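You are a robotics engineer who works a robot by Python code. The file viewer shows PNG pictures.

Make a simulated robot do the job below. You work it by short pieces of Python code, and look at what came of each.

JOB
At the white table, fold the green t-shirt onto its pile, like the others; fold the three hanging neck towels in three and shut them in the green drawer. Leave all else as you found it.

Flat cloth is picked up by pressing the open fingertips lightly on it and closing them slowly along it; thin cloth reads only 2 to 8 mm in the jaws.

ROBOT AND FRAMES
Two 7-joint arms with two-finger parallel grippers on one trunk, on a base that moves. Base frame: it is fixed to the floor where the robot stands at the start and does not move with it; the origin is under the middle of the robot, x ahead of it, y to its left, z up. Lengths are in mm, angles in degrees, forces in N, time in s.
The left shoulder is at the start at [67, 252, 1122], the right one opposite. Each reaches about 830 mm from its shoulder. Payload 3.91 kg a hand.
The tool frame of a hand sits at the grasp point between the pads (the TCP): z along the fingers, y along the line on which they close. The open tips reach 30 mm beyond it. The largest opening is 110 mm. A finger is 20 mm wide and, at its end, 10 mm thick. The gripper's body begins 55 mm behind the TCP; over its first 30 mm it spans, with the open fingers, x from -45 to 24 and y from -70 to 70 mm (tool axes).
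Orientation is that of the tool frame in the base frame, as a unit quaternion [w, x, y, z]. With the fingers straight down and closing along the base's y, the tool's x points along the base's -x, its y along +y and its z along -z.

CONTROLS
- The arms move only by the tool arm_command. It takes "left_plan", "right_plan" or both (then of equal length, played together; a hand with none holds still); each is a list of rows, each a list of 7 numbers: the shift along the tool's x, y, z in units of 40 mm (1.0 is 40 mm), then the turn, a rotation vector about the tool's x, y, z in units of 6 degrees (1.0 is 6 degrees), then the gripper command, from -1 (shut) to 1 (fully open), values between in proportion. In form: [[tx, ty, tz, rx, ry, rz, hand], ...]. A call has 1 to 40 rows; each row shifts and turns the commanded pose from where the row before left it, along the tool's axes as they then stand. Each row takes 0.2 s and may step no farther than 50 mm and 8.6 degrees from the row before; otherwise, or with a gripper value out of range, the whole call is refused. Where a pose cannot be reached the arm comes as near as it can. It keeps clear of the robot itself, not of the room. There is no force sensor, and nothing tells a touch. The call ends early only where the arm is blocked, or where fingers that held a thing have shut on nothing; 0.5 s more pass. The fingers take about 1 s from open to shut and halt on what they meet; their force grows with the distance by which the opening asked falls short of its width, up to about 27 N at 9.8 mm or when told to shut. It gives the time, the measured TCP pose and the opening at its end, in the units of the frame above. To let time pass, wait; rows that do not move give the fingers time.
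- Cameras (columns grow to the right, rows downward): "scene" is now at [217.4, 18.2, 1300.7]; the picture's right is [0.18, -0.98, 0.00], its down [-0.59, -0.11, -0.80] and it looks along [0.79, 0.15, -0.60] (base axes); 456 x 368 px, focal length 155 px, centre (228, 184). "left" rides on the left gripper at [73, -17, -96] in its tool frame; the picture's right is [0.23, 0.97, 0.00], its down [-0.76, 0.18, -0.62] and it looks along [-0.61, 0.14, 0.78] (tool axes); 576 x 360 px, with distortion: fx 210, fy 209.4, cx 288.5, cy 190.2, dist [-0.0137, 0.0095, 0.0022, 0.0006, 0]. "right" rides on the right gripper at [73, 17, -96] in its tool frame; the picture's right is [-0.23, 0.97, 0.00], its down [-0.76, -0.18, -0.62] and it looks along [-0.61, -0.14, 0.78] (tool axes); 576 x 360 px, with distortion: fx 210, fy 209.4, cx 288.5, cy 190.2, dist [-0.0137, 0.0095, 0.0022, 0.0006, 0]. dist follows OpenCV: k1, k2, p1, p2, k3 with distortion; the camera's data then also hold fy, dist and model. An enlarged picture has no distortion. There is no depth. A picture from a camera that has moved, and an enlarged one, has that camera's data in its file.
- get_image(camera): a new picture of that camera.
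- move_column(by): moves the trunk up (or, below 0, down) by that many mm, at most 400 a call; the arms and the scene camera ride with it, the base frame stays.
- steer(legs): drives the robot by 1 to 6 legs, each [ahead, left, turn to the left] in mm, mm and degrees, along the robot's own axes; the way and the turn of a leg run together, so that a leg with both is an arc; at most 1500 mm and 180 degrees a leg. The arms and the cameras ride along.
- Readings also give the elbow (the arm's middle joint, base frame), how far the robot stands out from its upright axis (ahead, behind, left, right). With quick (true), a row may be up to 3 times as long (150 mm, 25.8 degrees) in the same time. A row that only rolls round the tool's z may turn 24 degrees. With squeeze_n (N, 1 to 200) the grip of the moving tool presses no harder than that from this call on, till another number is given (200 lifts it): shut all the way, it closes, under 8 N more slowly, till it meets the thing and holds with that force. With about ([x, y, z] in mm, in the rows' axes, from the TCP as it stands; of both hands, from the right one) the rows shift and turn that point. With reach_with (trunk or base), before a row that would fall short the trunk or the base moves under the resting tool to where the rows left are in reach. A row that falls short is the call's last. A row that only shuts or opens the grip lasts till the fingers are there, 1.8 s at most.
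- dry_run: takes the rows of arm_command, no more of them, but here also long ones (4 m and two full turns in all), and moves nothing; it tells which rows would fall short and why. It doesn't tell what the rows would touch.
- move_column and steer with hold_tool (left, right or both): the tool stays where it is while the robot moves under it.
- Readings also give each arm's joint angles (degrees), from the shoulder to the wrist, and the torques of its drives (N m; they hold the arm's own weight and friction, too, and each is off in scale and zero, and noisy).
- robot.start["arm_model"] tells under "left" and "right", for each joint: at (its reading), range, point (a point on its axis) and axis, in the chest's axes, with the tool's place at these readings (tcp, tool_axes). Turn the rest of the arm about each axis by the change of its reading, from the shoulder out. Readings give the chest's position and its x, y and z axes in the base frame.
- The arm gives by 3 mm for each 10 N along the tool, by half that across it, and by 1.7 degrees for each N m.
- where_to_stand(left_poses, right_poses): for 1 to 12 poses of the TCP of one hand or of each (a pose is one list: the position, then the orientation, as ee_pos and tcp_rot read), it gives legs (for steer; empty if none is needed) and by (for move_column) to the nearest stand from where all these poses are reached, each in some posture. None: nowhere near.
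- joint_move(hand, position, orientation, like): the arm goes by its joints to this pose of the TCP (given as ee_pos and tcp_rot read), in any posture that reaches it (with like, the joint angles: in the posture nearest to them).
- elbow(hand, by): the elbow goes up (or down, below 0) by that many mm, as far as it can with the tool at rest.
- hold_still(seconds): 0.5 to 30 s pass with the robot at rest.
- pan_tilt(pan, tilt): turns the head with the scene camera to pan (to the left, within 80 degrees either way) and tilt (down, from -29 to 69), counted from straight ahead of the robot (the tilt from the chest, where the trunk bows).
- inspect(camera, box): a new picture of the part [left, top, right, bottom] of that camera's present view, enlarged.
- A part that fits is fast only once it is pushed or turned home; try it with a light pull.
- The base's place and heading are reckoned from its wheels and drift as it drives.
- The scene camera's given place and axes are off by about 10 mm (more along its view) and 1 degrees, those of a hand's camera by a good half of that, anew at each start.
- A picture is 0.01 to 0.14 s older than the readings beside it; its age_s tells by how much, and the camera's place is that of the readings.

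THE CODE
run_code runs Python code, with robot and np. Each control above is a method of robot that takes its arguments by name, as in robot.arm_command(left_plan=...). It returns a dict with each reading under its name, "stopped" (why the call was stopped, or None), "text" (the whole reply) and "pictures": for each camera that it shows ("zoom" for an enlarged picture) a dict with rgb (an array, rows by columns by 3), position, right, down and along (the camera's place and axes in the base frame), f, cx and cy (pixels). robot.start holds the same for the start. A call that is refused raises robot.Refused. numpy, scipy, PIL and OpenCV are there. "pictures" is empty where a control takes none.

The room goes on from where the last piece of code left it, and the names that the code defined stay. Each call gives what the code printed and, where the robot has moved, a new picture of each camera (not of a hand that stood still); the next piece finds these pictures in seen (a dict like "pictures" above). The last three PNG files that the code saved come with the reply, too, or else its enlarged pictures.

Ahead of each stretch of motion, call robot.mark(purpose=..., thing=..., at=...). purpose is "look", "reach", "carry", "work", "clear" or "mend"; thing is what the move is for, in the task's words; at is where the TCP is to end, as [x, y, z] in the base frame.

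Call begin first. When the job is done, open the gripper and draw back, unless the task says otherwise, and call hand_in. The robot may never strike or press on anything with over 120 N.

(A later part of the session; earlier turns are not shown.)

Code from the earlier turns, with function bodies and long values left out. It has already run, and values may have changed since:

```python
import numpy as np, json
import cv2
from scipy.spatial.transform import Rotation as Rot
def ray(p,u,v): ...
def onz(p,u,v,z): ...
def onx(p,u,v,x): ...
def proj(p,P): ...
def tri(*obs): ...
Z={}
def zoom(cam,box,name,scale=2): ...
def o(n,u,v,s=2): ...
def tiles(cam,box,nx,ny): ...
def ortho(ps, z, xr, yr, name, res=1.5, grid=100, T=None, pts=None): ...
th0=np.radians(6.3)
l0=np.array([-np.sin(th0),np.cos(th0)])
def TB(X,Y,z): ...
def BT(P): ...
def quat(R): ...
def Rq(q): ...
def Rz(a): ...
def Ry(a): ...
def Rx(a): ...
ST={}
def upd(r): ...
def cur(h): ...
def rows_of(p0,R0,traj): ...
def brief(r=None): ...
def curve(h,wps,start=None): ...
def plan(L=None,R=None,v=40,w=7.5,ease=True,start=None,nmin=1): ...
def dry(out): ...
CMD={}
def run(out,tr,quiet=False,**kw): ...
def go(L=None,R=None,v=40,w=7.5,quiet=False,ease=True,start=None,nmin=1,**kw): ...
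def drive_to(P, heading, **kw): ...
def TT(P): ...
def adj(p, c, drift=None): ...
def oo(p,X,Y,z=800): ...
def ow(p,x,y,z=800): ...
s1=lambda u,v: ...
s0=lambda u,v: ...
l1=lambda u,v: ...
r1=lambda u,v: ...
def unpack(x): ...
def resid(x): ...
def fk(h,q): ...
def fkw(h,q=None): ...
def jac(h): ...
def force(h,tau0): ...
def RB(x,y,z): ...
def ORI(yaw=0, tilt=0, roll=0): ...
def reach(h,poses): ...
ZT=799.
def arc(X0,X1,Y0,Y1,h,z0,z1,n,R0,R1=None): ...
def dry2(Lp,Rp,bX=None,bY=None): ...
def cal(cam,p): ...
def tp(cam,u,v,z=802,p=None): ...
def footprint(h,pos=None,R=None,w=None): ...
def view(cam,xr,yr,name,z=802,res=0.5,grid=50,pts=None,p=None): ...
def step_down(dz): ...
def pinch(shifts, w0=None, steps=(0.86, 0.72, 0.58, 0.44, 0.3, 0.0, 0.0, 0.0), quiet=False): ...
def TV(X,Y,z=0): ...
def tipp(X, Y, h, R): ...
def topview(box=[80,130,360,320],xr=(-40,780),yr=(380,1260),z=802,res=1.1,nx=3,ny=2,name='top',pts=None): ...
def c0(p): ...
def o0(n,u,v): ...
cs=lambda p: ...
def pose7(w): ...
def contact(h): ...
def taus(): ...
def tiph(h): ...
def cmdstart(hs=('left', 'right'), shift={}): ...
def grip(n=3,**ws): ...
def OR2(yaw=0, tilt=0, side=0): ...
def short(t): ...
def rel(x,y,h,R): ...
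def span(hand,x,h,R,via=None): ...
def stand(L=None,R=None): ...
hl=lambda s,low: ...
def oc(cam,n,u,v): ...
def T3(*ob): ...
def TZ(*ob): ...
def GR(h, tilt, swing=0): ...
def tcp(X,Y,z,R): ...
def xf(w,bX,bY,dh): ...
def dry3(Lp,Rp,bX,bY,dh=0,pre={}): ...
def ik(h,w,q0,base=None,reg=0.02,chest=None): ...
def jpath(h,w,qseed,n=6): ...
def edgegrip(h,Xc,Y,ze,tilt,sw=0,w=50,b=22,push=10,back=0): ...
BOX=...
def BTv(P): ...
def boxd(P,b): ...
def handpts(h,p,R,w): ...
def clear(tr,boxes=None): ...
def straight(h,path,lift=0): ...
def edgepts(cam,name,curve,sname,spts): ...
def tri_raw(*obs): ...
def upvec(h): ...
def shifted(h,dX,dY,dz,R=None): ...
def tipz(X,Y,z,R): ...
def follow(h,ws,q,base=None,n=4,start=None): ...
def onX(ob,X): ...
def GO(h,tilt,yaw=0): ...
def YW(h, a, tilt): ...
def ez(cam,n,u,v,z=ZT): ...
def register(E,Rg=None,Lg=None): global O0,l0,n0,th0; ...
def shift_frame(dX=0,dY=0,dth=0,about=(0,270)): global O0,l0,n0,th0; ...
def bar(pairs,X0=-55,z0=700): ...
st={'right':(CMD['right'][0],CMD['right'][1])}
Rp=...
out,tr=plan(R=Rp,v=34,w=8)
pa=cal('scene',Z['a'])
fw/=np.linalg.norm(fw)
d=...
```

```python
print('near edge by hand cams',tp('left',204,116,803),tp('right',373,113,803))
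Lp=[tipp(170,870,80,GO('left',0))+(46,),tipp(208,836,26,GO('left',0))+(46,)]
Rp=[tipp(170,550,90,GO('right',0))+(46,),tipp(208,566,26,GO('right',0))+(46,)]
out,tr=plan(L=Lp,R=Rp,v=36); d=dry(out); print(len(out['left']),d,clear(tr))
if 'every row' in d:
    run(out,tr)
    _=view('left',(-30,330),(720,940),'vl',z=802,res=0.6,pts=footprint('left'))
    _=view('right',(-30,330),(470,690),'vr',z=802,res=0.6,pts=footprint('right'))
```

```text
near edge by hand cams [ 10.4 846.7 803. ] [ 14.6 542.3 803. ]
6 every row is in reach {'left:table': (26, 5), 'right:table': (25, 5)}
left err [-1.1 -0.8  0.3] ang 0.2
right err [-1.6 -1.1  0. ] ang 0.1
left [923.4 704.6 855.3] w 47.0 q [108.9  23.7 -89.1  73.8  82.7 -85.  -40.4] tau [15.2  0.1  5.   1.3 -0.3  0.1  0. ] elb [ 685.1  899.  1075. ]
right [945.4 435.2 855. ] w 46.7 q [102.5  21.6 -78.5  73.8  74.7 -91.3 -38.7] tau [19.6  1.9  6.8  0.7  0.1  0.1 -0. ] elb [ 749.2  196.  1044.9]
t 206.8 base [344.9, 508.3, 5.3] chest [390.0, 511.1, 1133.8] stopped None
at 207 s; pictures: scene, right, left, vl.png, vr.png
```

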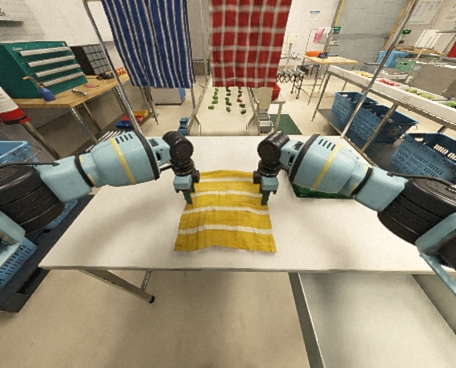

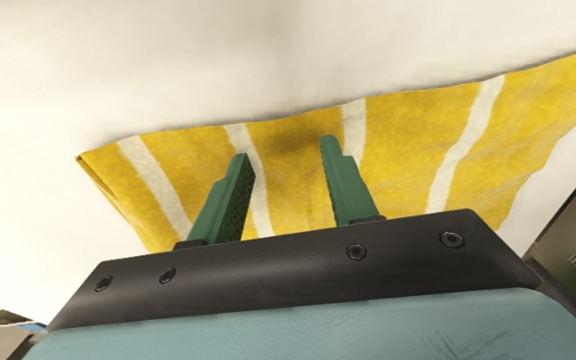

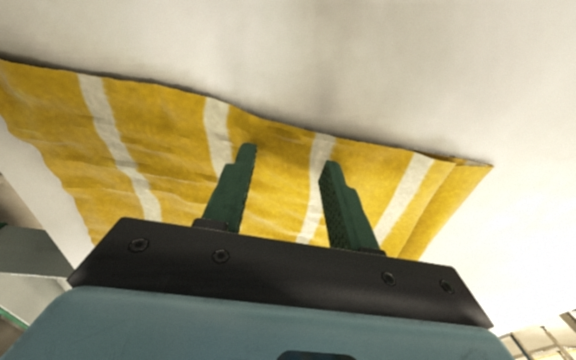

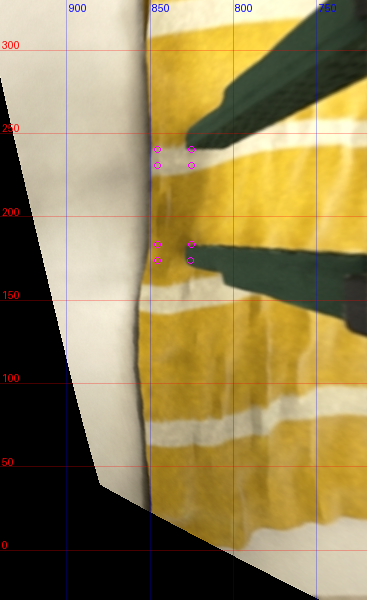

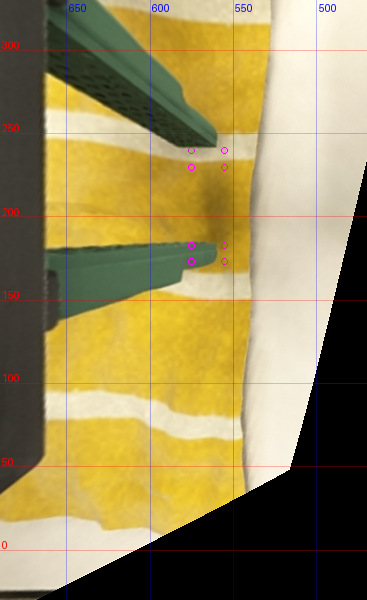

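```python
tau0=taus()
go(L=[tipp(201,831,-0.5,GO('left',0))],R=[tipp(206,558,-0.5,GO('right',0))],v=8,quiet=True)
for h in('left','right'): print(h,tiph(h),force(h,tau0[h]))
robot.mark(purpose='work',thing='yellow neck towel: first crease, fold in three',at=list(map(float,TB(100,831,1290))))
pinch({'left':TV(0,0,0),'right':TV(0,0,0)})
zoom('left',[170,80,410,230],'gl',1);zoom('right',[170,80,410,230],'gr',1)
```

```text
left [201.8 830.8   4. ] [-0.   1.   5.2]
right [206.4 558.8   4.3] [1.6 0.6 6.6]
left [918.6 699.4 833.2] w 5.4 q [106.5  23.3 -89.3  73.7  81.1 -83.2 -39.6] tau [12.1  0.4  3.7  0.7 -0.1 -0.1 -0.1] elb [ 684.1  896.2 1062.1]
right [945.7 428.6 833.3] w 5.7 q [101.2  22.2 -80.2  73.1  74.4 -88.5 -39.5] tau [15.9  2.   4.5 -0.2  0.1 -0.2 -0. ] elb [ 747.   193.1 1037.9]
t 216.4 base [344.9, 508.3, 5.3] chest [388.9, 510.8, 1133.9] stopped None
at 216 s; pictures: scene, right, left, gl.png, gr.png
```

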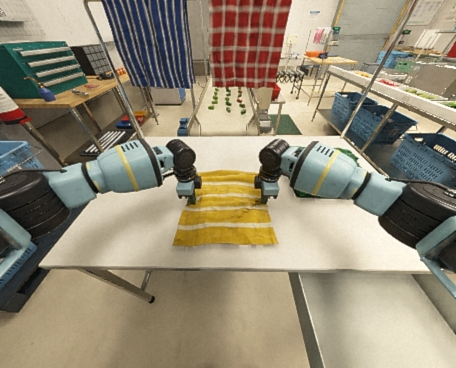

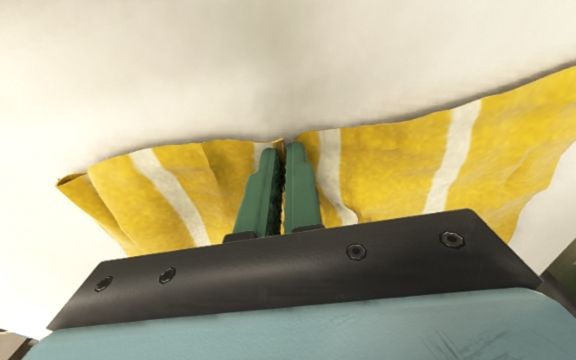

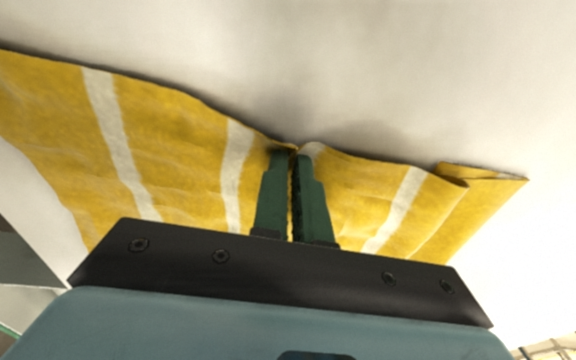

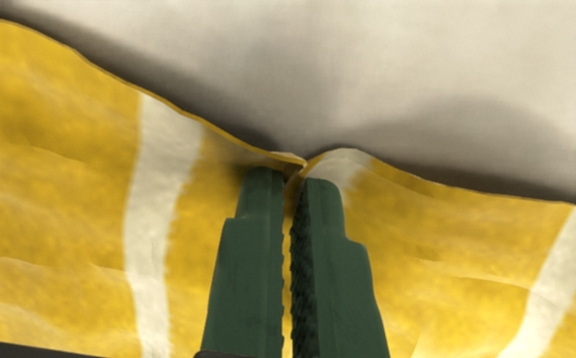

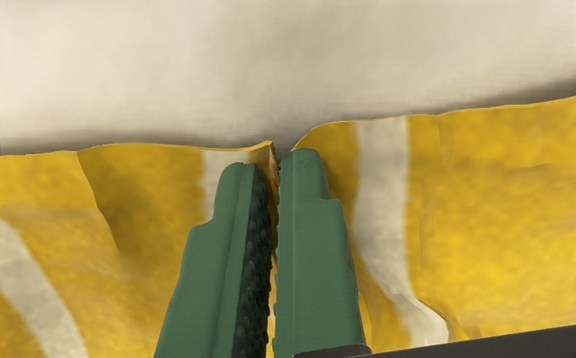

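```python
def both(path,Yl,Yr,dXl=0,dXr=0):
    return [tipz(x+dXl,Yl,z,GO('left',t)) for x,z,t in path],[tipz(x+dXr,Yr,z,GO('right',t)) for x,z,t in path]
lift=[(200,870,0),(185,980,5),(140,1100,15),(90,1195,25)]
lay=[(-235,1190,25),(-238,1070,15),(-140,975,10),(-45,885,5),(-140,790,0),(-235,705,0)]
for bX in(-640,-680,-720):
    Lq,Rq_=both(lay,410,132); Lp,Rp=both(lift,833,556)
    print(bX,short(dry3(Lq,Rq_,bX,271,np.degrees(th0)-6.3,pre={'left':Lp,'right':Rp})))
Lp,Rp=both(lift,833,556)
out,tr=plan(L=Lp,R=Rp,v=30,start=cmdstart()); d=dry(out); print(len(out['left']),d)
if 'every row' in d:
    run(out,tr); zoom('scene',[130,20,330,260],'a')
```

```text
-640 left hand would fall short: row 5 (row 5: the arm would meet the robot's body; short by 21.0 mm and 0.0 degrees; another posture of the arm reaches the last pose; with re
-680 OK
-720 OK
16 every row is in reach
left err [ 1.3 -0.6  1.3] ang 0.3
right err [1.8 1.4 0.6] ang 0.4
left [ 795.8  690.9 1223.5] w 1.6 q [ 145.9   33.9  -74.6  105.2   97.3 -105.7  -17.8] tau [10.8 -1.3  4.4 -3.1 -0.6 -0.  -0.1] elb [ 622.   949.1 1267.9]
right [ 819.4  416.8 1222.8] w 2.4 q [ 146.8   32.9  -75.7  105.2   97.8 -105.4  -15.9] tau [14.8 -0.1  5.9 -3.6 -0.2  0.1 -0.1] elb [ 700.1  130.1 1272.9]
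t 220.1 base [344.9, 508.3, 5.3] chest [390.3, 510.8, 1133.2] stopped None
at 220 s; pictures: scene, right, left, a.png
```

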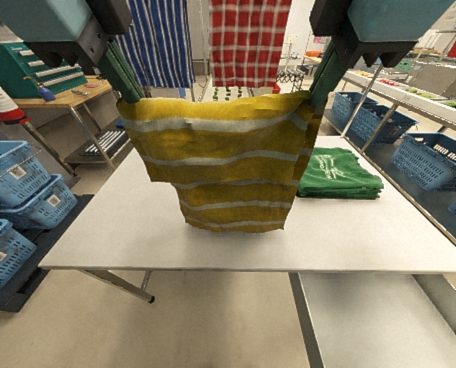

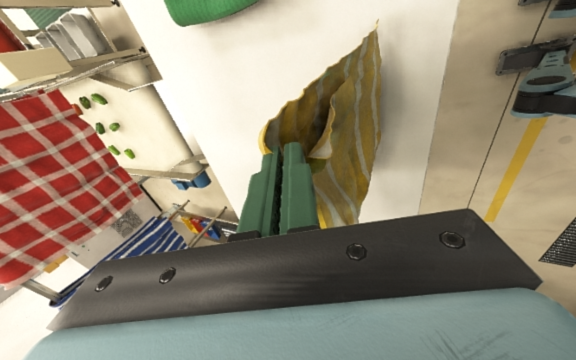

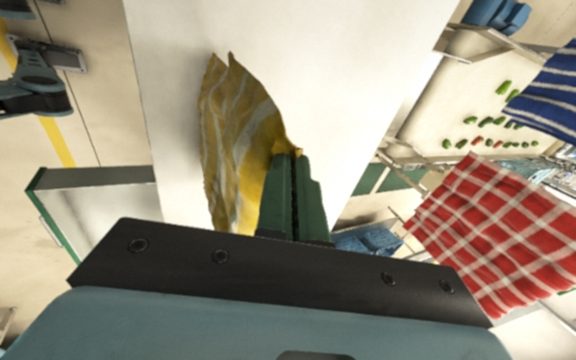

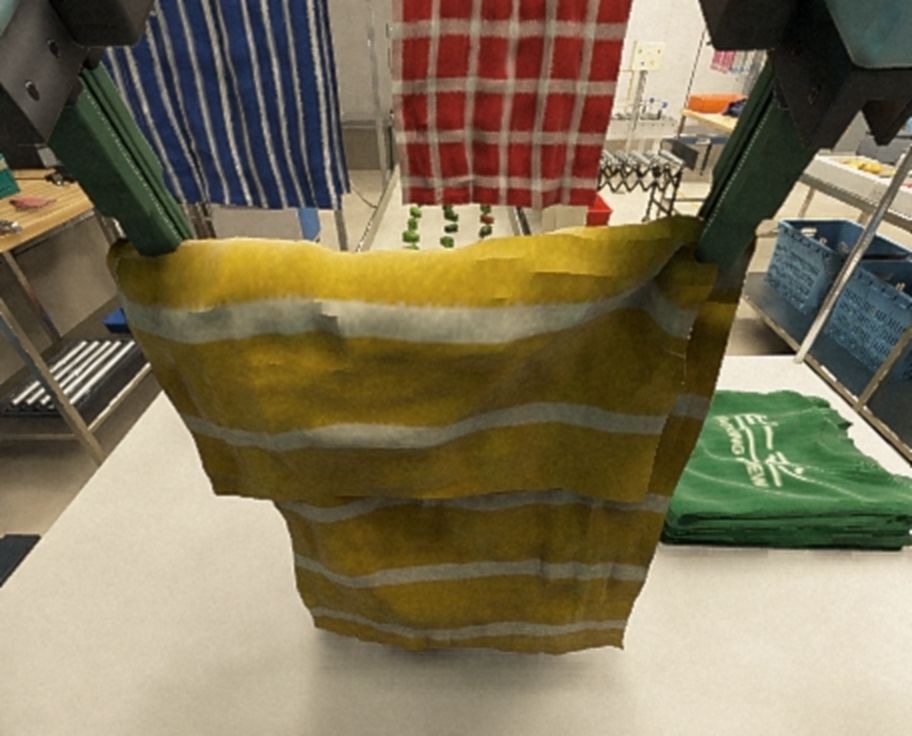

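```python
zoom('left',[200,40,360,200],'gl');zoom('right',[230,40,400,200],'gr')
print(ST['left_gripper_width'],ST['right_gripper_width'])
```

```text
1.6 2.4
at 222 s; pictures: gl.png, gr.png
```

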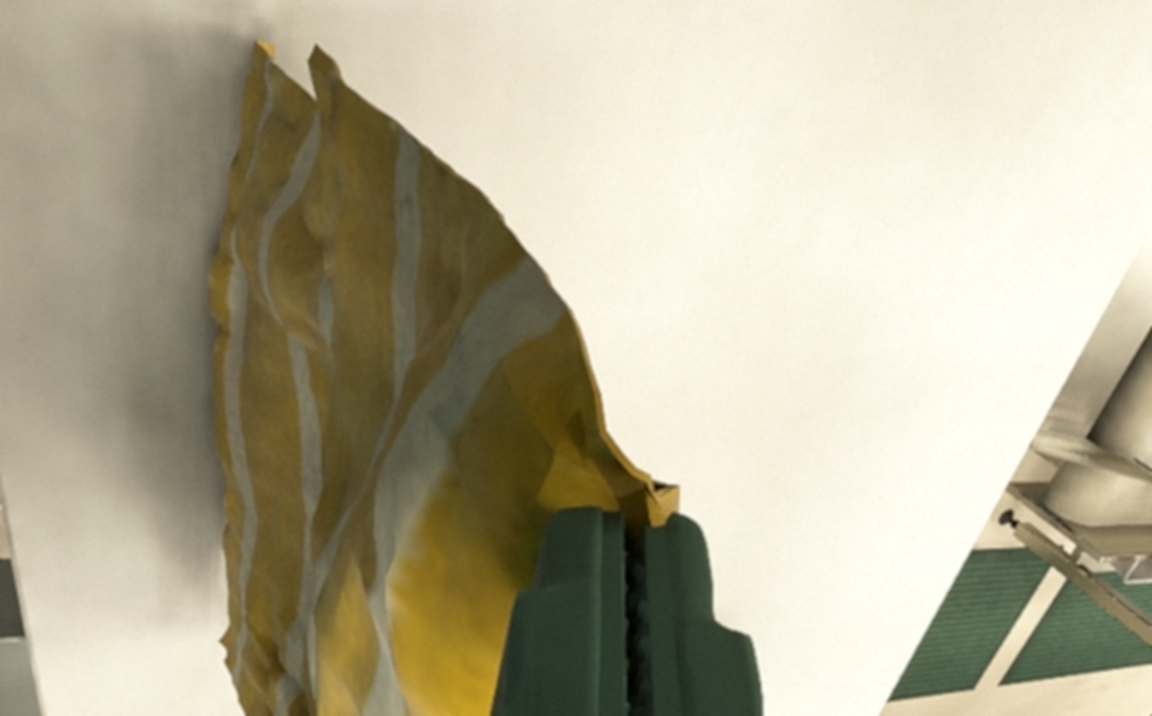

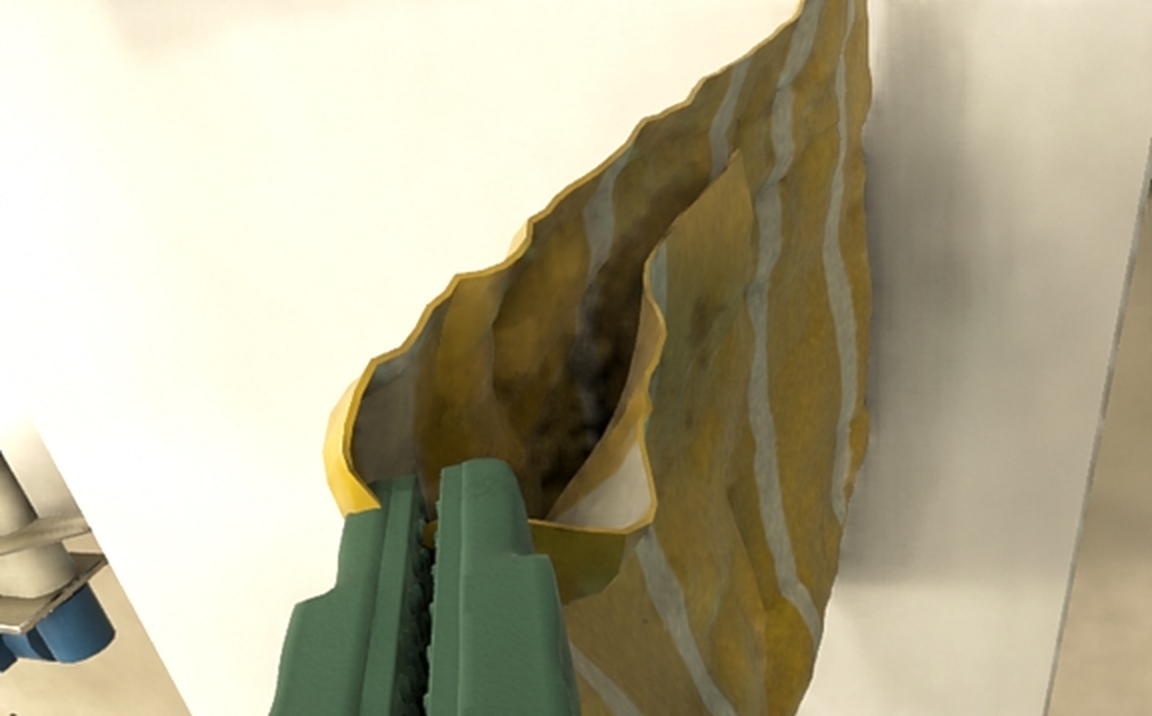

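```python
def drive_via(Ps,heading):
    x,y,a=ST['robot x, y, heading']; legs=[]; c=np.array([x,y]); 
    for i,P in enumerate(Ps):
        da=heading-a if i==len(Ps)-1 else 0.
        d=Rz(-a)[:2,:2]@(np.array(P[:2])-c); t=np.radians(da)
        if abs(t)>1e-4: d=np.linalg.solve(np.array([[np.sin(t),-(1-np.cos(t))],[1-np.cos(t),np.sin(t)]])/t,d)
        legs.append([float(d[0]),float(d[1]),float(da)]); c=np.array(P[:2]); a+=da
    r=upd(robot.steer(legs=legs)); print(np.array(legs),'->',BT(ST['robot x, y, heading'][:2]),ST['robot x, y, heading'][2],r['stopped'])
robot.mark(purpose='carry',thing='yellow neck towel: to the green drawer',at=list(map(float,TB(-200,410,1220))))
drive_via([TB(-470,400,0),TB(-680,266,0)],np.degrees(th0))
for h in('left','right'): print(h,tiph(h)+[0,0,ZT],ST[h+'_gripper_width'])
zoom('scene',[130,120,340,290],'a')
```

```text
[[ -86.6 -287.3    0. ]
 [-210.6 -133.1   -0.5]] -> [-683.   258.3] 5.0 None
left [-195.8  400.9 1196.3] 1.6
right [-198.4  125.7 1195.7] 2.4
at 227 s; pictures: scene, right, left, a.png
```

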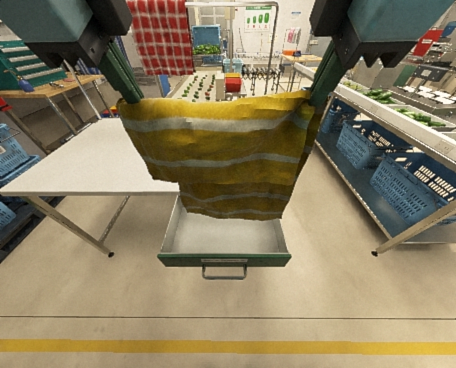

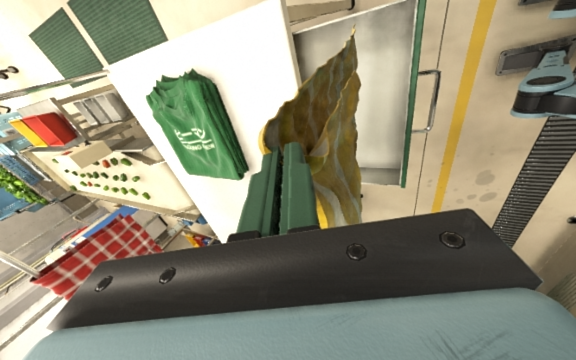

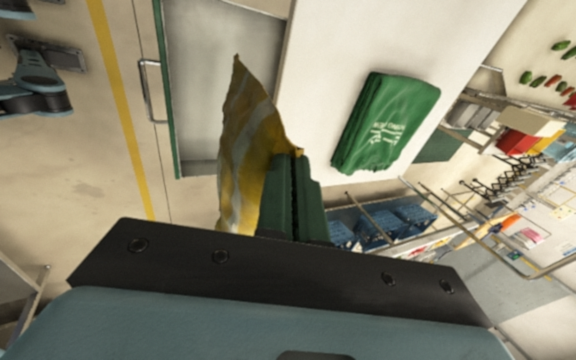

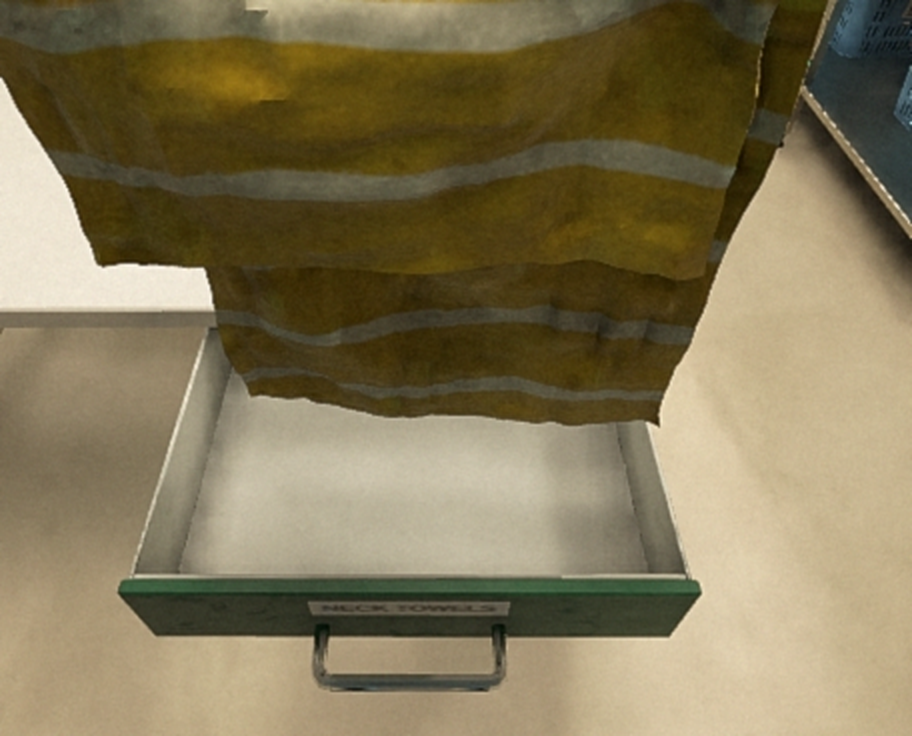

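```python
zoom('scene',[140,160,310,285],'a');zoom('left',[130,0,320,200],'gl');zoom('right',[270,0,460,200],'gr')
```

```text
at 230 s; pictures: a.png, gl.png, gr.png
```

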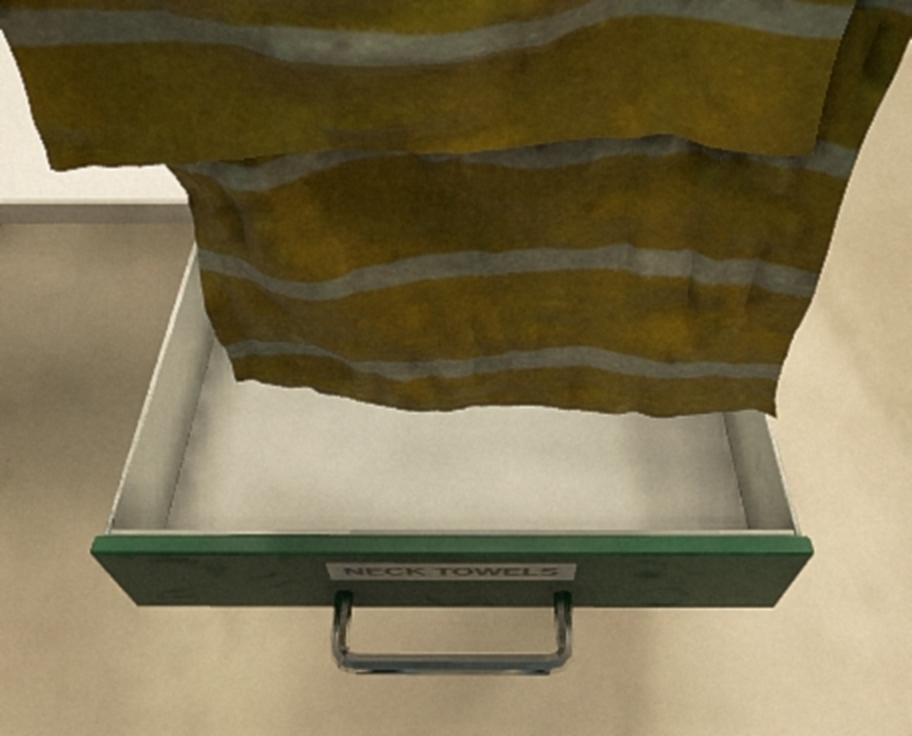

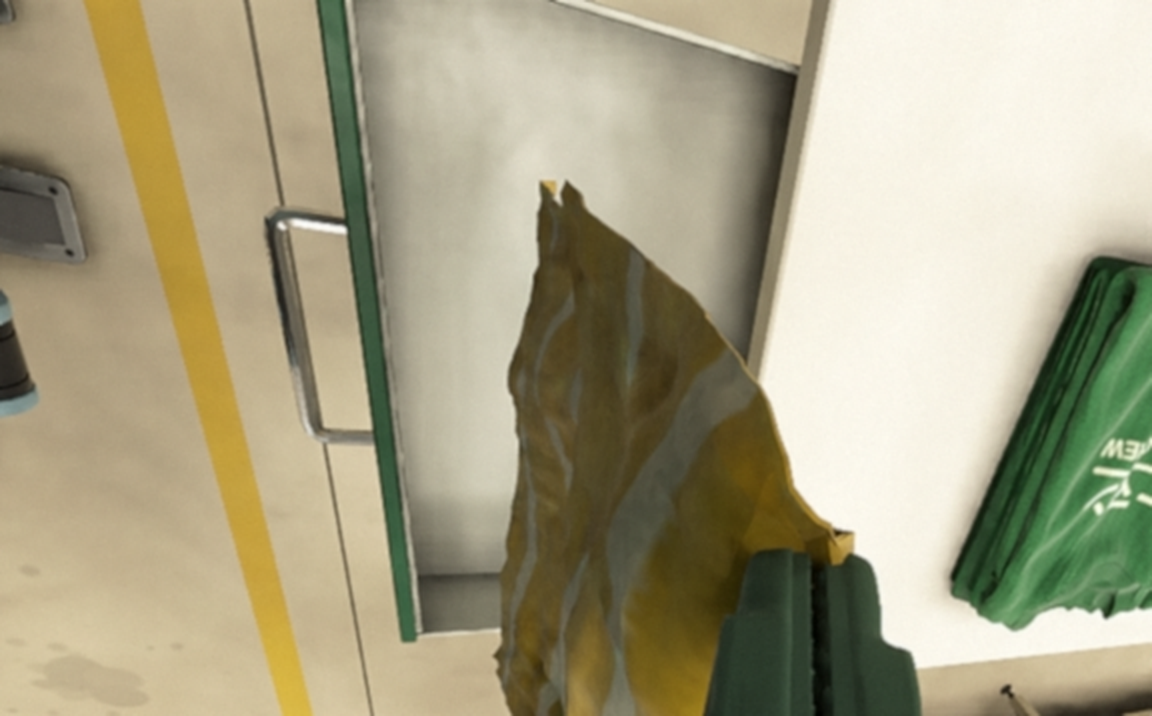

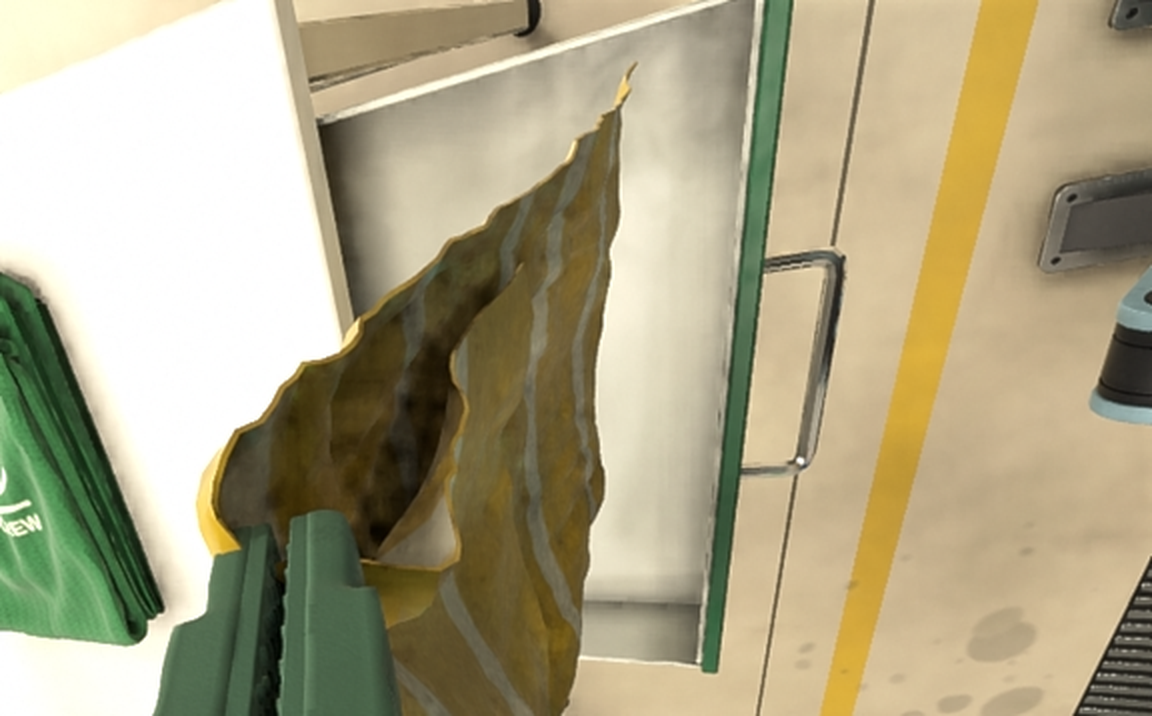

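```python
print('tail L',TZ(oc('scene','a',238,380),oc('left','gl',548,181)))
print('tail R',TZ(oc('scene','a',775,416),oc('right','gr',635,63)))
print('A L',TZ(oc('scene','a',52,170),oc('left','gl',567,181)))
print('A R',TZ(oc('scene','a',815,156),oc('right','gr',521,262)))
print('panel L',TZ(oc('scene','a',91,551),oc('right','gr',716,672)),'panel R',TZ(oc('scene','a',813,551),oc('left','gl',402,641)))
print('handle',TZ(oc('scene','a',342,662),oc('left','gl',278,220),oc('right','gr',802,463)),TZ(oc('scene','a',562,662),oc('left','gl',315,432),oc('right','gr',833,260)))
print('table edge',BT(ez('left','gl',828,0)),BT(ez('left','gl',762,365)),BT(ez('right','gr',272,0)),BT(ez('right','gr',338,330)),BT(ez('scene','a',0,204)))
print('inner front',BT(ez('left','gl',355,0,760)),BT(ez('left','gl',420,630,760)),BT(ez('right','gr',748,20,760)),BT(ez('right','gr',698,660,760)))
print('floor edge R',BT(ez('left','gl',450,574,682)),'L',BT(ez('right','gr',640,604,682)),'side tops',BT(ez('left','gl',680,38,760)),BT(ez('left','gl',460,632,760)),BT(ez('right','gr',520,62,760)),BT(ez('right','gr',640,661,760)))
```

```text
tail L (array([-180.1,  407. ,  806. ]), [5.2, 5.2])
tail R (array([-208.3,   75.9,  803.3]), [0.3, 0.3])
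A L (array([-210.4,  436.6, 1025.2]), [2.1, 2.1])
A R (array([-199.9,  110.4, 1019.8]), [0.6, 0.6])
panel L (array([-274.6,  487.7,  763.3]), [1.3, 1.3]) panel R (array([-275.3,   61.4,  763.8]), [1.6, 1.6])
handle (array([-315.1,  340.7,  695.4]), [1.7, 0.9, 0.9]) (array([-314.5,  205.8,  695.2]), [1.1, 1.6, 1.9])
table edge [-27.2 514.3 799. ] [-25.8 315.9 799. ] [-19.8   4.7 799. ] [-20.1 179.5 799. ] [-27.1 628.6 799. ]
inner front [-260.5  457.2  760. ] [-262.5   70.   760. ] [-254.6   73.2  760. ] [-261.6  477.9  760. ]
floor edge R [-233.7   72.3  682. ] L [-209.2  478.9  682. ] side tops [-96.3 480.  760. ] [-233.2   65.5  760. ] [-143.4   63.7  760. ] [-218.2  483.5  760. ]
at 230 s; pictures: none, as the robot has not moved
```

```python
robot.mark(purpose='work',thing='yellow neck towel: fold in three into the green drawer',at=list(map(float,TB(-218,426,742))))
ZF=682.
lay1=[(-212,1150,22),(-228,1100,18),(-232,1076,16),(-205,1058,14),(-125,982,10),(-42,896,6)]
Lp,Rp=both(lay1,425,150,dXl=-4,dXr=4)
BOX['drawer']=((-275,-255),(59,488),(672,766)); BOX['sideL']=((-260,20),(479,484),(680,760)); BOX['sideR']=((-260,20),(63,68),(680,760))
out,tr=plan(L=Lp,R=Rp,v=17); d=dry(out); print(len(out['left']),d,clear(tr))
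if 'every row' in d:
    run(out,tr); zoom('scene',[140,160,310,285],'a')
```

```text
25 every row is in reach {}
left err [ 0.   0.1 -0.7] ang 0.2
right err [ 0.2 -0.5 -0.5] ang 0.3
left [702.6 274.4 925.1] w 1.6 q [117.3  25.8 -91.   73.2  85.4 -84.7 -42.5] tau [16.2  0.2  5.4  0.8 -0.3  0.  -0. ] elb [ 437.  458. 1121.]
right [733.7   0.5 925.3] w 2.4 q [116.7  17.5 -90.   66.6  84.4 -85.3 -40.6] tau [21.9  0.1  6.8 -0.5  0.2  0.1 -0.1] elb [ 507.9 -232.1 1117.9]
t 235.8 base [84.5, 55.1, 5.0] chest [138.1, 62.1, 1134.0] stopped None
at 236 s; pictures: scene, right, left, a.png
```

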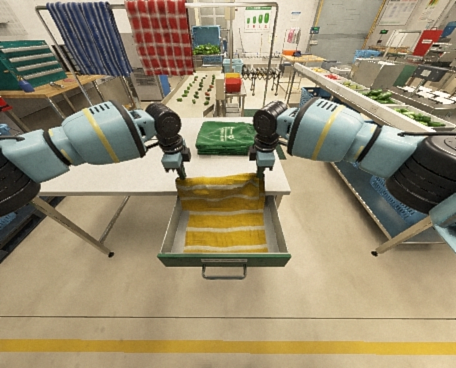

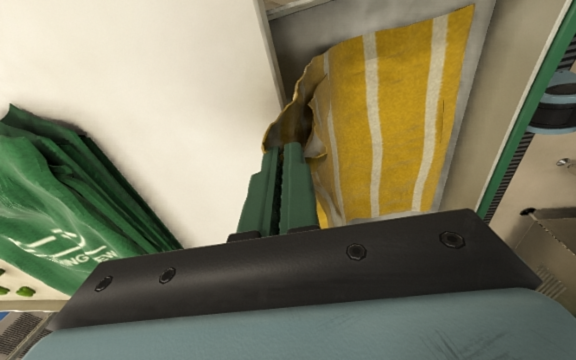

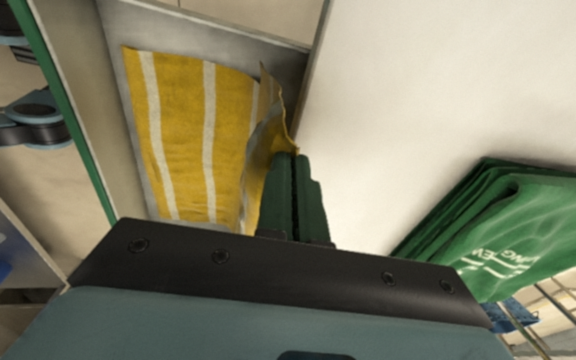

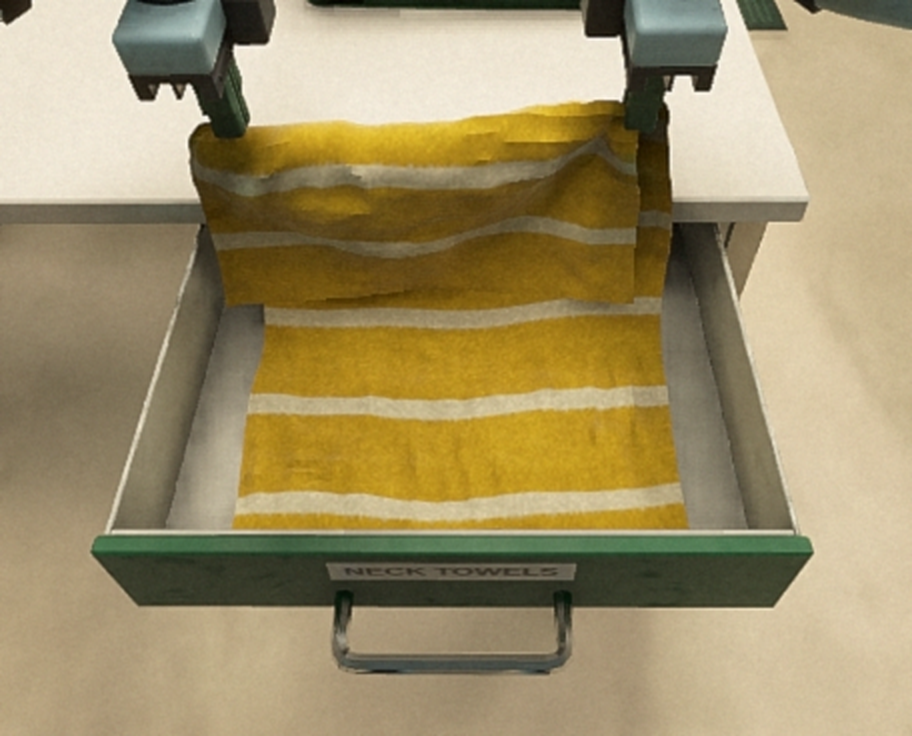

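```python
print('tail L',tp('left',122,46,686),'tail R',tp('right',474,4,686),'stripes',tp('left',146,52,686),tp('left',209,61,686),tp('right',440,17,686),tp('right',369,35,686))
lay2=[(-62,874,8),(-140,795,12),(-214,718,15)]
Lp=[tipz(x,y,z,GO('left',t)) for (x,z,t),y in zip(lay2,(423,416,411))]; Rp=[tipz(x,y,z,GO('right',t)) for (x,z,t),y in zip(lay2,(148,141,137))]
out,tr=plan(L=Lp,R=Rp,v=20); d=dry(out); print(len(out['left']),d,clear(tr))
if 'every row' in d:
    run(out,tr); zoom('scene',[140,160,310,285],'a')
```

```text
tail L [-241.1  429.7  686. ] tail R [-232.7  105.2  686. ] stripes [-214.5  429.4  686. ] [-137.7  436.2  686. ] [-201.   108.4  686. ] [-124.   107.5  686. ]
14 every row is in reach {'left:drawer': (22, 13), 'left:sideL': (43, 13), 'right:drawer': (22, 13), 'right:sideR': (43, 13)}
left err [-0.2 -0.7  0.2] ang 0.2
right err [-1.2 -0.   1.8] ang 0.3
left [531.5 245.3 747.2] w 1.6 q [ 100.    37.6 -104.1  112.9   50.7  -71.6   -4.4] tau [11.9  0.6  5.2  3.  -0.3 -0.  -0.1] elb [ 384.8  516.  1030. ]
right [553.4 -27.1 748.8] w 2.4 q [ 100.8   33.2 -104.6  111.4   51.6  -72.7   -2.2] tau [14.7  2.1  6.1  2.   0.  -0.1  0. ] elb [ 468.  -320.9 1030. ]
t 239.7 base [84.5, 55.1, 5.0] chest [138.6, 62.3, 1133.1] stopped None
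at 240 s; pictures: scene, right, left, a.png
```

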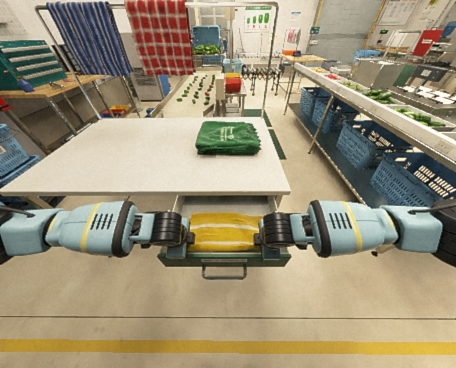

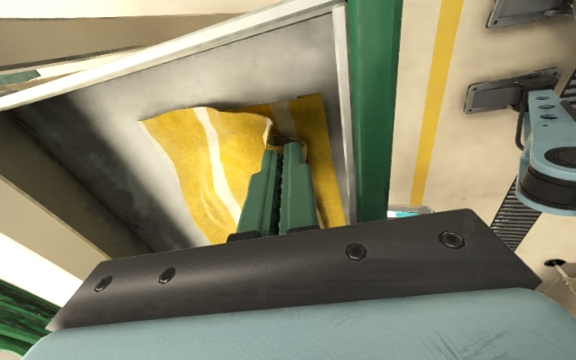

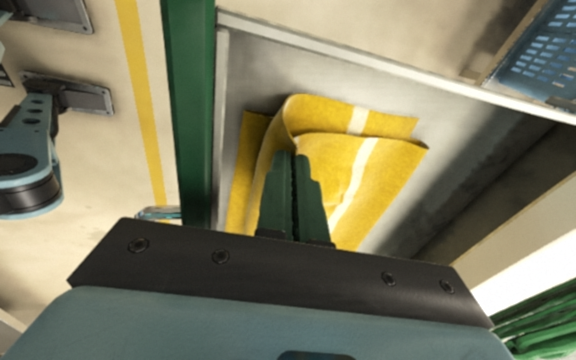

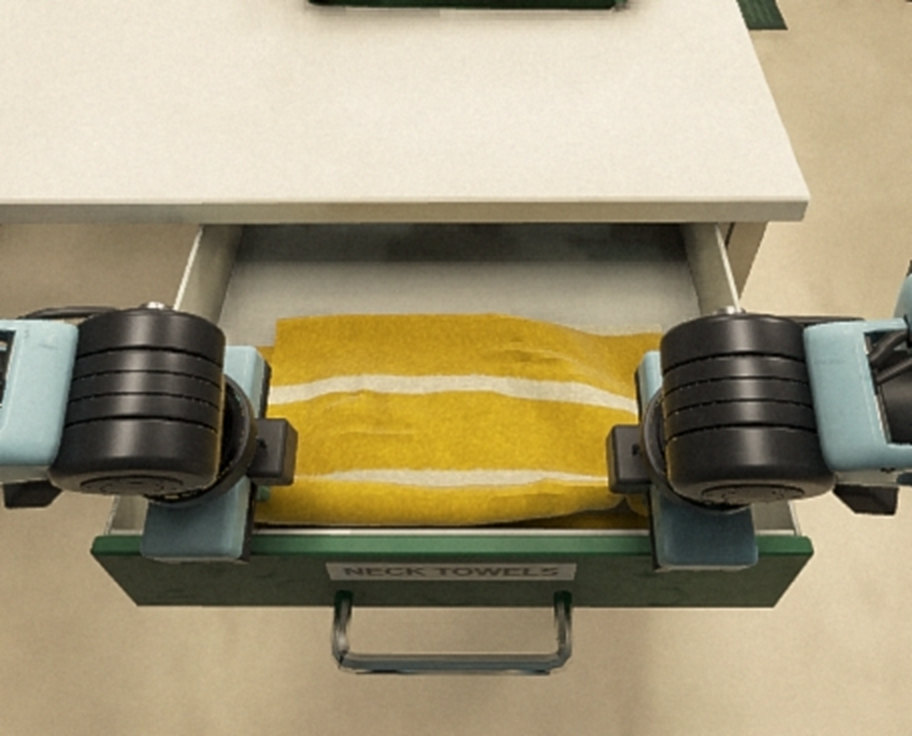

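```python
robot.mark(purpose='clear',thing='yellow neck towel',at=list(map(float,TB(-200,430,900))))
grip(2,left=20,right=20)
Lp=[tipz(-218,414,745,GO('left',15))+(24,),tipz(-212,440,850,GO('left',15))+(28,)]; Rp=[tipz(-218,132,745,GO('right',15))+(24,),tipz(-212,100,850,GO('right',15))+(28,)]
out,tr=plan(L=Lp,R=Rp,v=24); d=dry(out); print(len(out['left']),d,clear(tr))
if 'every row' in d:
    run(out,tr); zoom('scene',[150,180,300,285],'a')
    _=view('left',(-290,30),(40,510),'vl',z=695,res=0.6)
    _=view('right',(-290,30),(40,510),'vr',z=695,res=0.6)
```

```text
7 every row is in reach {'left:drawer': (9, 0), 'left:sideL': (50, 2), 'right:drawer': (9, 0), 'right:sideR': (47, 2)}
left err [-0.2  0.3  0.1] ang 0.4
right err [ 0.4 -0.7 -0.5] ang 0.1
left [531.1 275.3 879.1] w 27.3 q [113.5  46.3 -96.6 123.9  67.1 -80.8  -9.5] tau [10.9 -0.2  5.3  1.  -0.5  0.  -0. ] elb [ 366.   555.1 1101.1]
right [560.1 -64.5 878.5] w 28.4 q [113.8  42.9 -96.9 122.7  67.2 -81.3  -7.7] tau [13.8  1.2  7.6  0.5 -0.2  0.1 -0.1] elb [ 456.  -370.2 1101. ]
t 242.9 base [84.6, 55.1, 5.0] chest [138.8, 62.2, 1132.9] stopped None
at 243 s; pictures: scene, right, left, a.png, vl.png, vr.png
```

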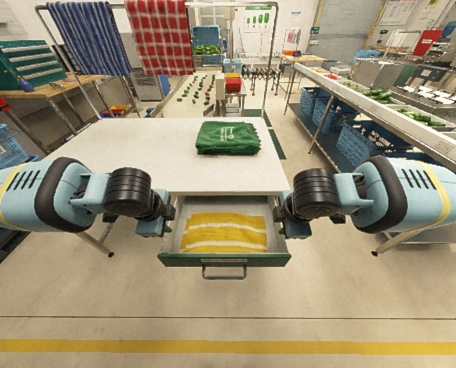

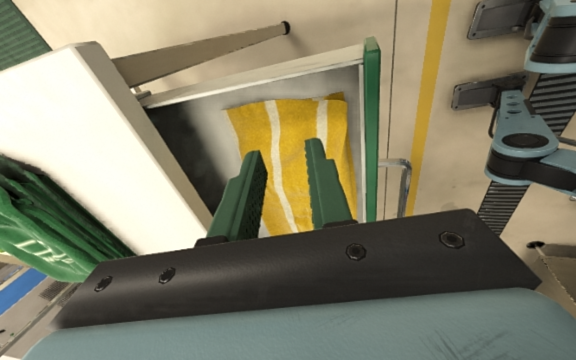

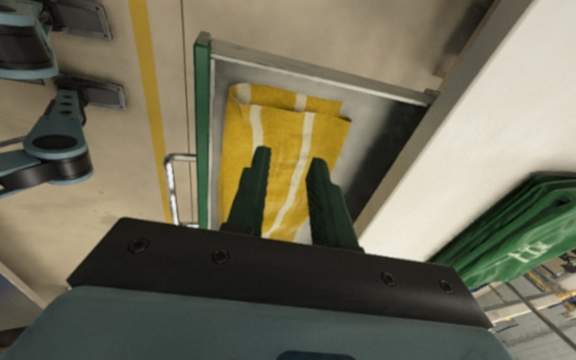

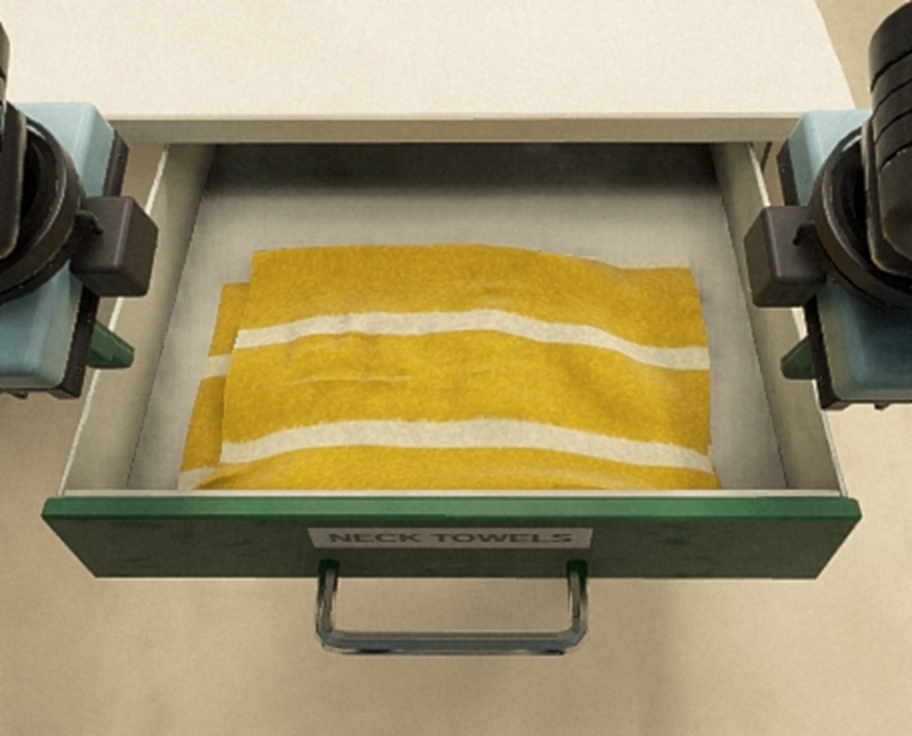

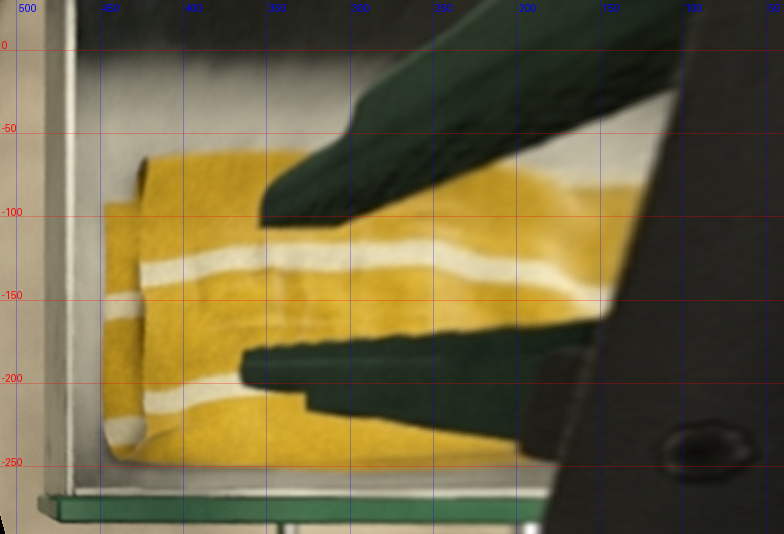

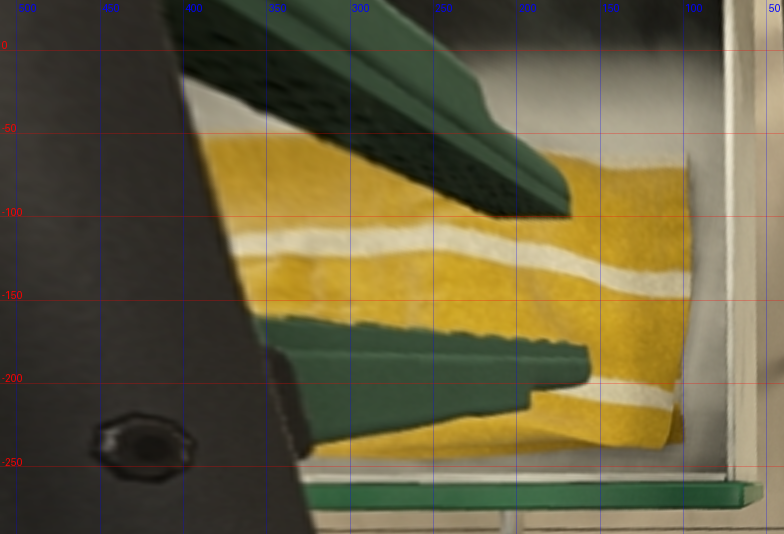

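```python
def height_scan(pA,pB,pts,zs,half=14):
    out=[]
    g=np.arange(-half,half+1,1.5)
    for X,Y in pts:
        best=[]
        for z in zs:
            XX,YY=np.meshgrid(X+g*1.5,Y+g,indexing='ij'); P=TT(np.c_[XX.ravel(),YY.ravel(),np.full(XX.size,z)])
            v=[]
            for p in(pA,pB):
                uv=proj(p,P).astype(np.float32); im=cv2.GaussianBlur(p['rgb'].astype(np.float32),(0,0),0.7); s=cv2.remap(im,uv[:,0].reshape(XX.shape),uv[:,1].reshape(XX.shape),cv2.INTER_LINEAR)
                s=s/ s.sum(2,keepdims=True); s=(s-s.mean((0,1))).ravel(); v.append(s/np.linalg.norm(s))
            best.append(v[0]@v[1])
        k=int(np.argmax(best)); out.append((X,Y,int(zs[k]),round(float(best[k]),2)))
    return out
pS=cal('scene',Z['a']); pL=cal('left',robot.get_image(camera='left')['pictures']['left']); pR=cal('right',robot.get_image(camera='right')['pictures']['right'])
print(height_scan(pS,pL,[(-135,y) for y in(400,360,320,280,240,200)],np.arange(680,745,2)))
print(height_scan(pS,pR,[(-135,y) for y in(320,280,240,200,160,120)],np.arange(680,745,2)))
print(height_scan(pS,pL,[(-208,400)],np.arange(680,745,2)),height_scan(pS,pR,[(-208,130)],np.arange(680,745,2)))
```

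```text
[(-135, 400, 698, 0.99), (-135, 360, 708, 0.96), (-135, 320, 710, 0.97), (-135, 280, 704, 0.97), (-135, 240, 686, 0.92), (-135, 200, 688, 0.9)]
[(-135, 320, 686, 0.76), (-135, 280, 692, 0.84), (-135, 240, 680, 0.82), (-135, 200, 680, 0.8), (-135, 160, 680, 0.57), (-135, 120, 680, 0.45)]
[(-208, 400, 690, 0.98)] [(-208, 130, 680, 0.55)]
at 243 s; pictures: none, as the robot has not moved
```

```python
def GO(h,tilt,yaw=0): return OR2((-90 if h=='left' else 90)+yaw,tilt,0)
def GS(h,tilt,swing=0):
    R=GO(h,tilt); a=Rot.from_rotvec(R[:,1]*np.radians(swing)).as_matrix()
    if swing and ((a@R)[:,2]@np.r_[l0,0]-R[:,2]@np.r_[l0,0])*swing<0: a=a.T
    return a@R
def edgegrip(h,Xc,Y,ze,tilt,sw=0,w=28,b=22,push=3,back=0,down=0):
    R=GS(h,tilt,sw); y=R[:,1]*(1 if R[2,1]<0 else -1)
    U=TB(Xc+push-back,Y,ze+b)
    return (U+y*w/2-R[:,2]*(30+down),R,w)
for X,Y in((600,615),(700,615),(600,500)):
    print(X,Y,stand(L=[edgegrip('left',X,Y+125,1085,135)],R=[edgegrip('right',X,Y-125,1078,135)]))
b=BT(ST['robot x, y, heading'][:2])
def relp(x,y,z,R): return tipz(b[0]+x,b[1]+y,z,R)
Lp=[relp(520,150,950,GO('left',50)),relp(580,80,1030,GO('left',95)),relp(620,45,1075,GO('left',122))+(28,)]
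Rp=[relp(520,-180,950,GO('right',50)),relp(580,-200,1030,GO('right',95)),relp(620,-215,1075,GO('right',122))+(28,)]
out,tr=plan(L=Lp,R=Rp,v=38,w=8); print(len(out['left']),dry(out),clear(tr))
for base in((-55,715),(-70,715),(-85,715)):
  for tl in(135,142):
    print(base,tl,short(dry3([edgegrip('left',680,738,1085,tl,-8)],[edgegrip('right',680,493,1078,tl,0)],base[0],base[1],np.degrees(th0)-6.3,pre={'left':Lp,'right':Rp})))
```

```text
600 615 (array([-84.9, 710.3]), -1.3, 0.0)
700 615 None
600 500 (array([-84.9, 710.3]), -1.3, 0.0)
15 every row is in reach {}
(-55, 715) 135 OK
(-55, 715) 142 OK
(-70, 715) 135 OK
(-70, 715) 142 OK
(-85, 715) 135 OK
(-85, 715) 142 OK
at 243 s; pictures: scene
```

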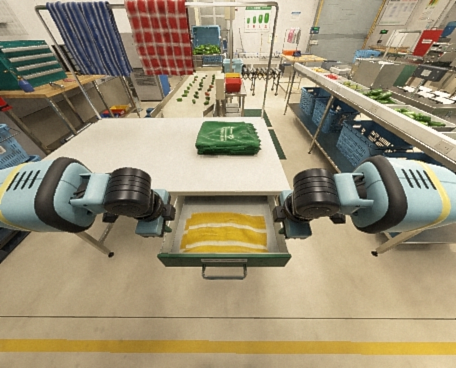

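```python
robot.mark(purpose='reach',thing='red neck towel',at=list(map(float,TB(675,738,1070))))
run(out,tr,quiet=True)
drive_via([TB(-420,732,0),TB(-88,732,0)],np.degrees(th0))
brief()
zoom('scene',[190,40,340,150],'a');zoom('left',[170,0,430,220],'gl');zoom('right',[150,0,410,220],'gr')
```

```text
[[265.1 472.9   0. ]
 [332.   -0.6  -0.2]] -> [-75.8 730.8] 3.9 None
left [1235.6  656.4 1058.3] w 27.3 q [ 113.4   16.7 -113.9  102.2  -40.4 -100.7   21.2] tau [13.6 -0.5  4.8  0.7 -1.  -0.2 -0.1] elb [1019.9  922.9 1086.2]
right [1252.3  397.5 1058.3] w 28.4 q [ 108.9   47.3 -109.4  114.   -53.5  -85.9   27.7] tau [15.   1.7  7.7  0.2 -0.6 -0.3  0.1] elb [ 988.1  121.  1075.9]
t 253.3 base [650.4, 576.8, 3.9] chest [699.0, 581.0, 1133.0] stopped None
at 253 s; pictures: scene, right, left, a.png, gl.png, gr.png
```

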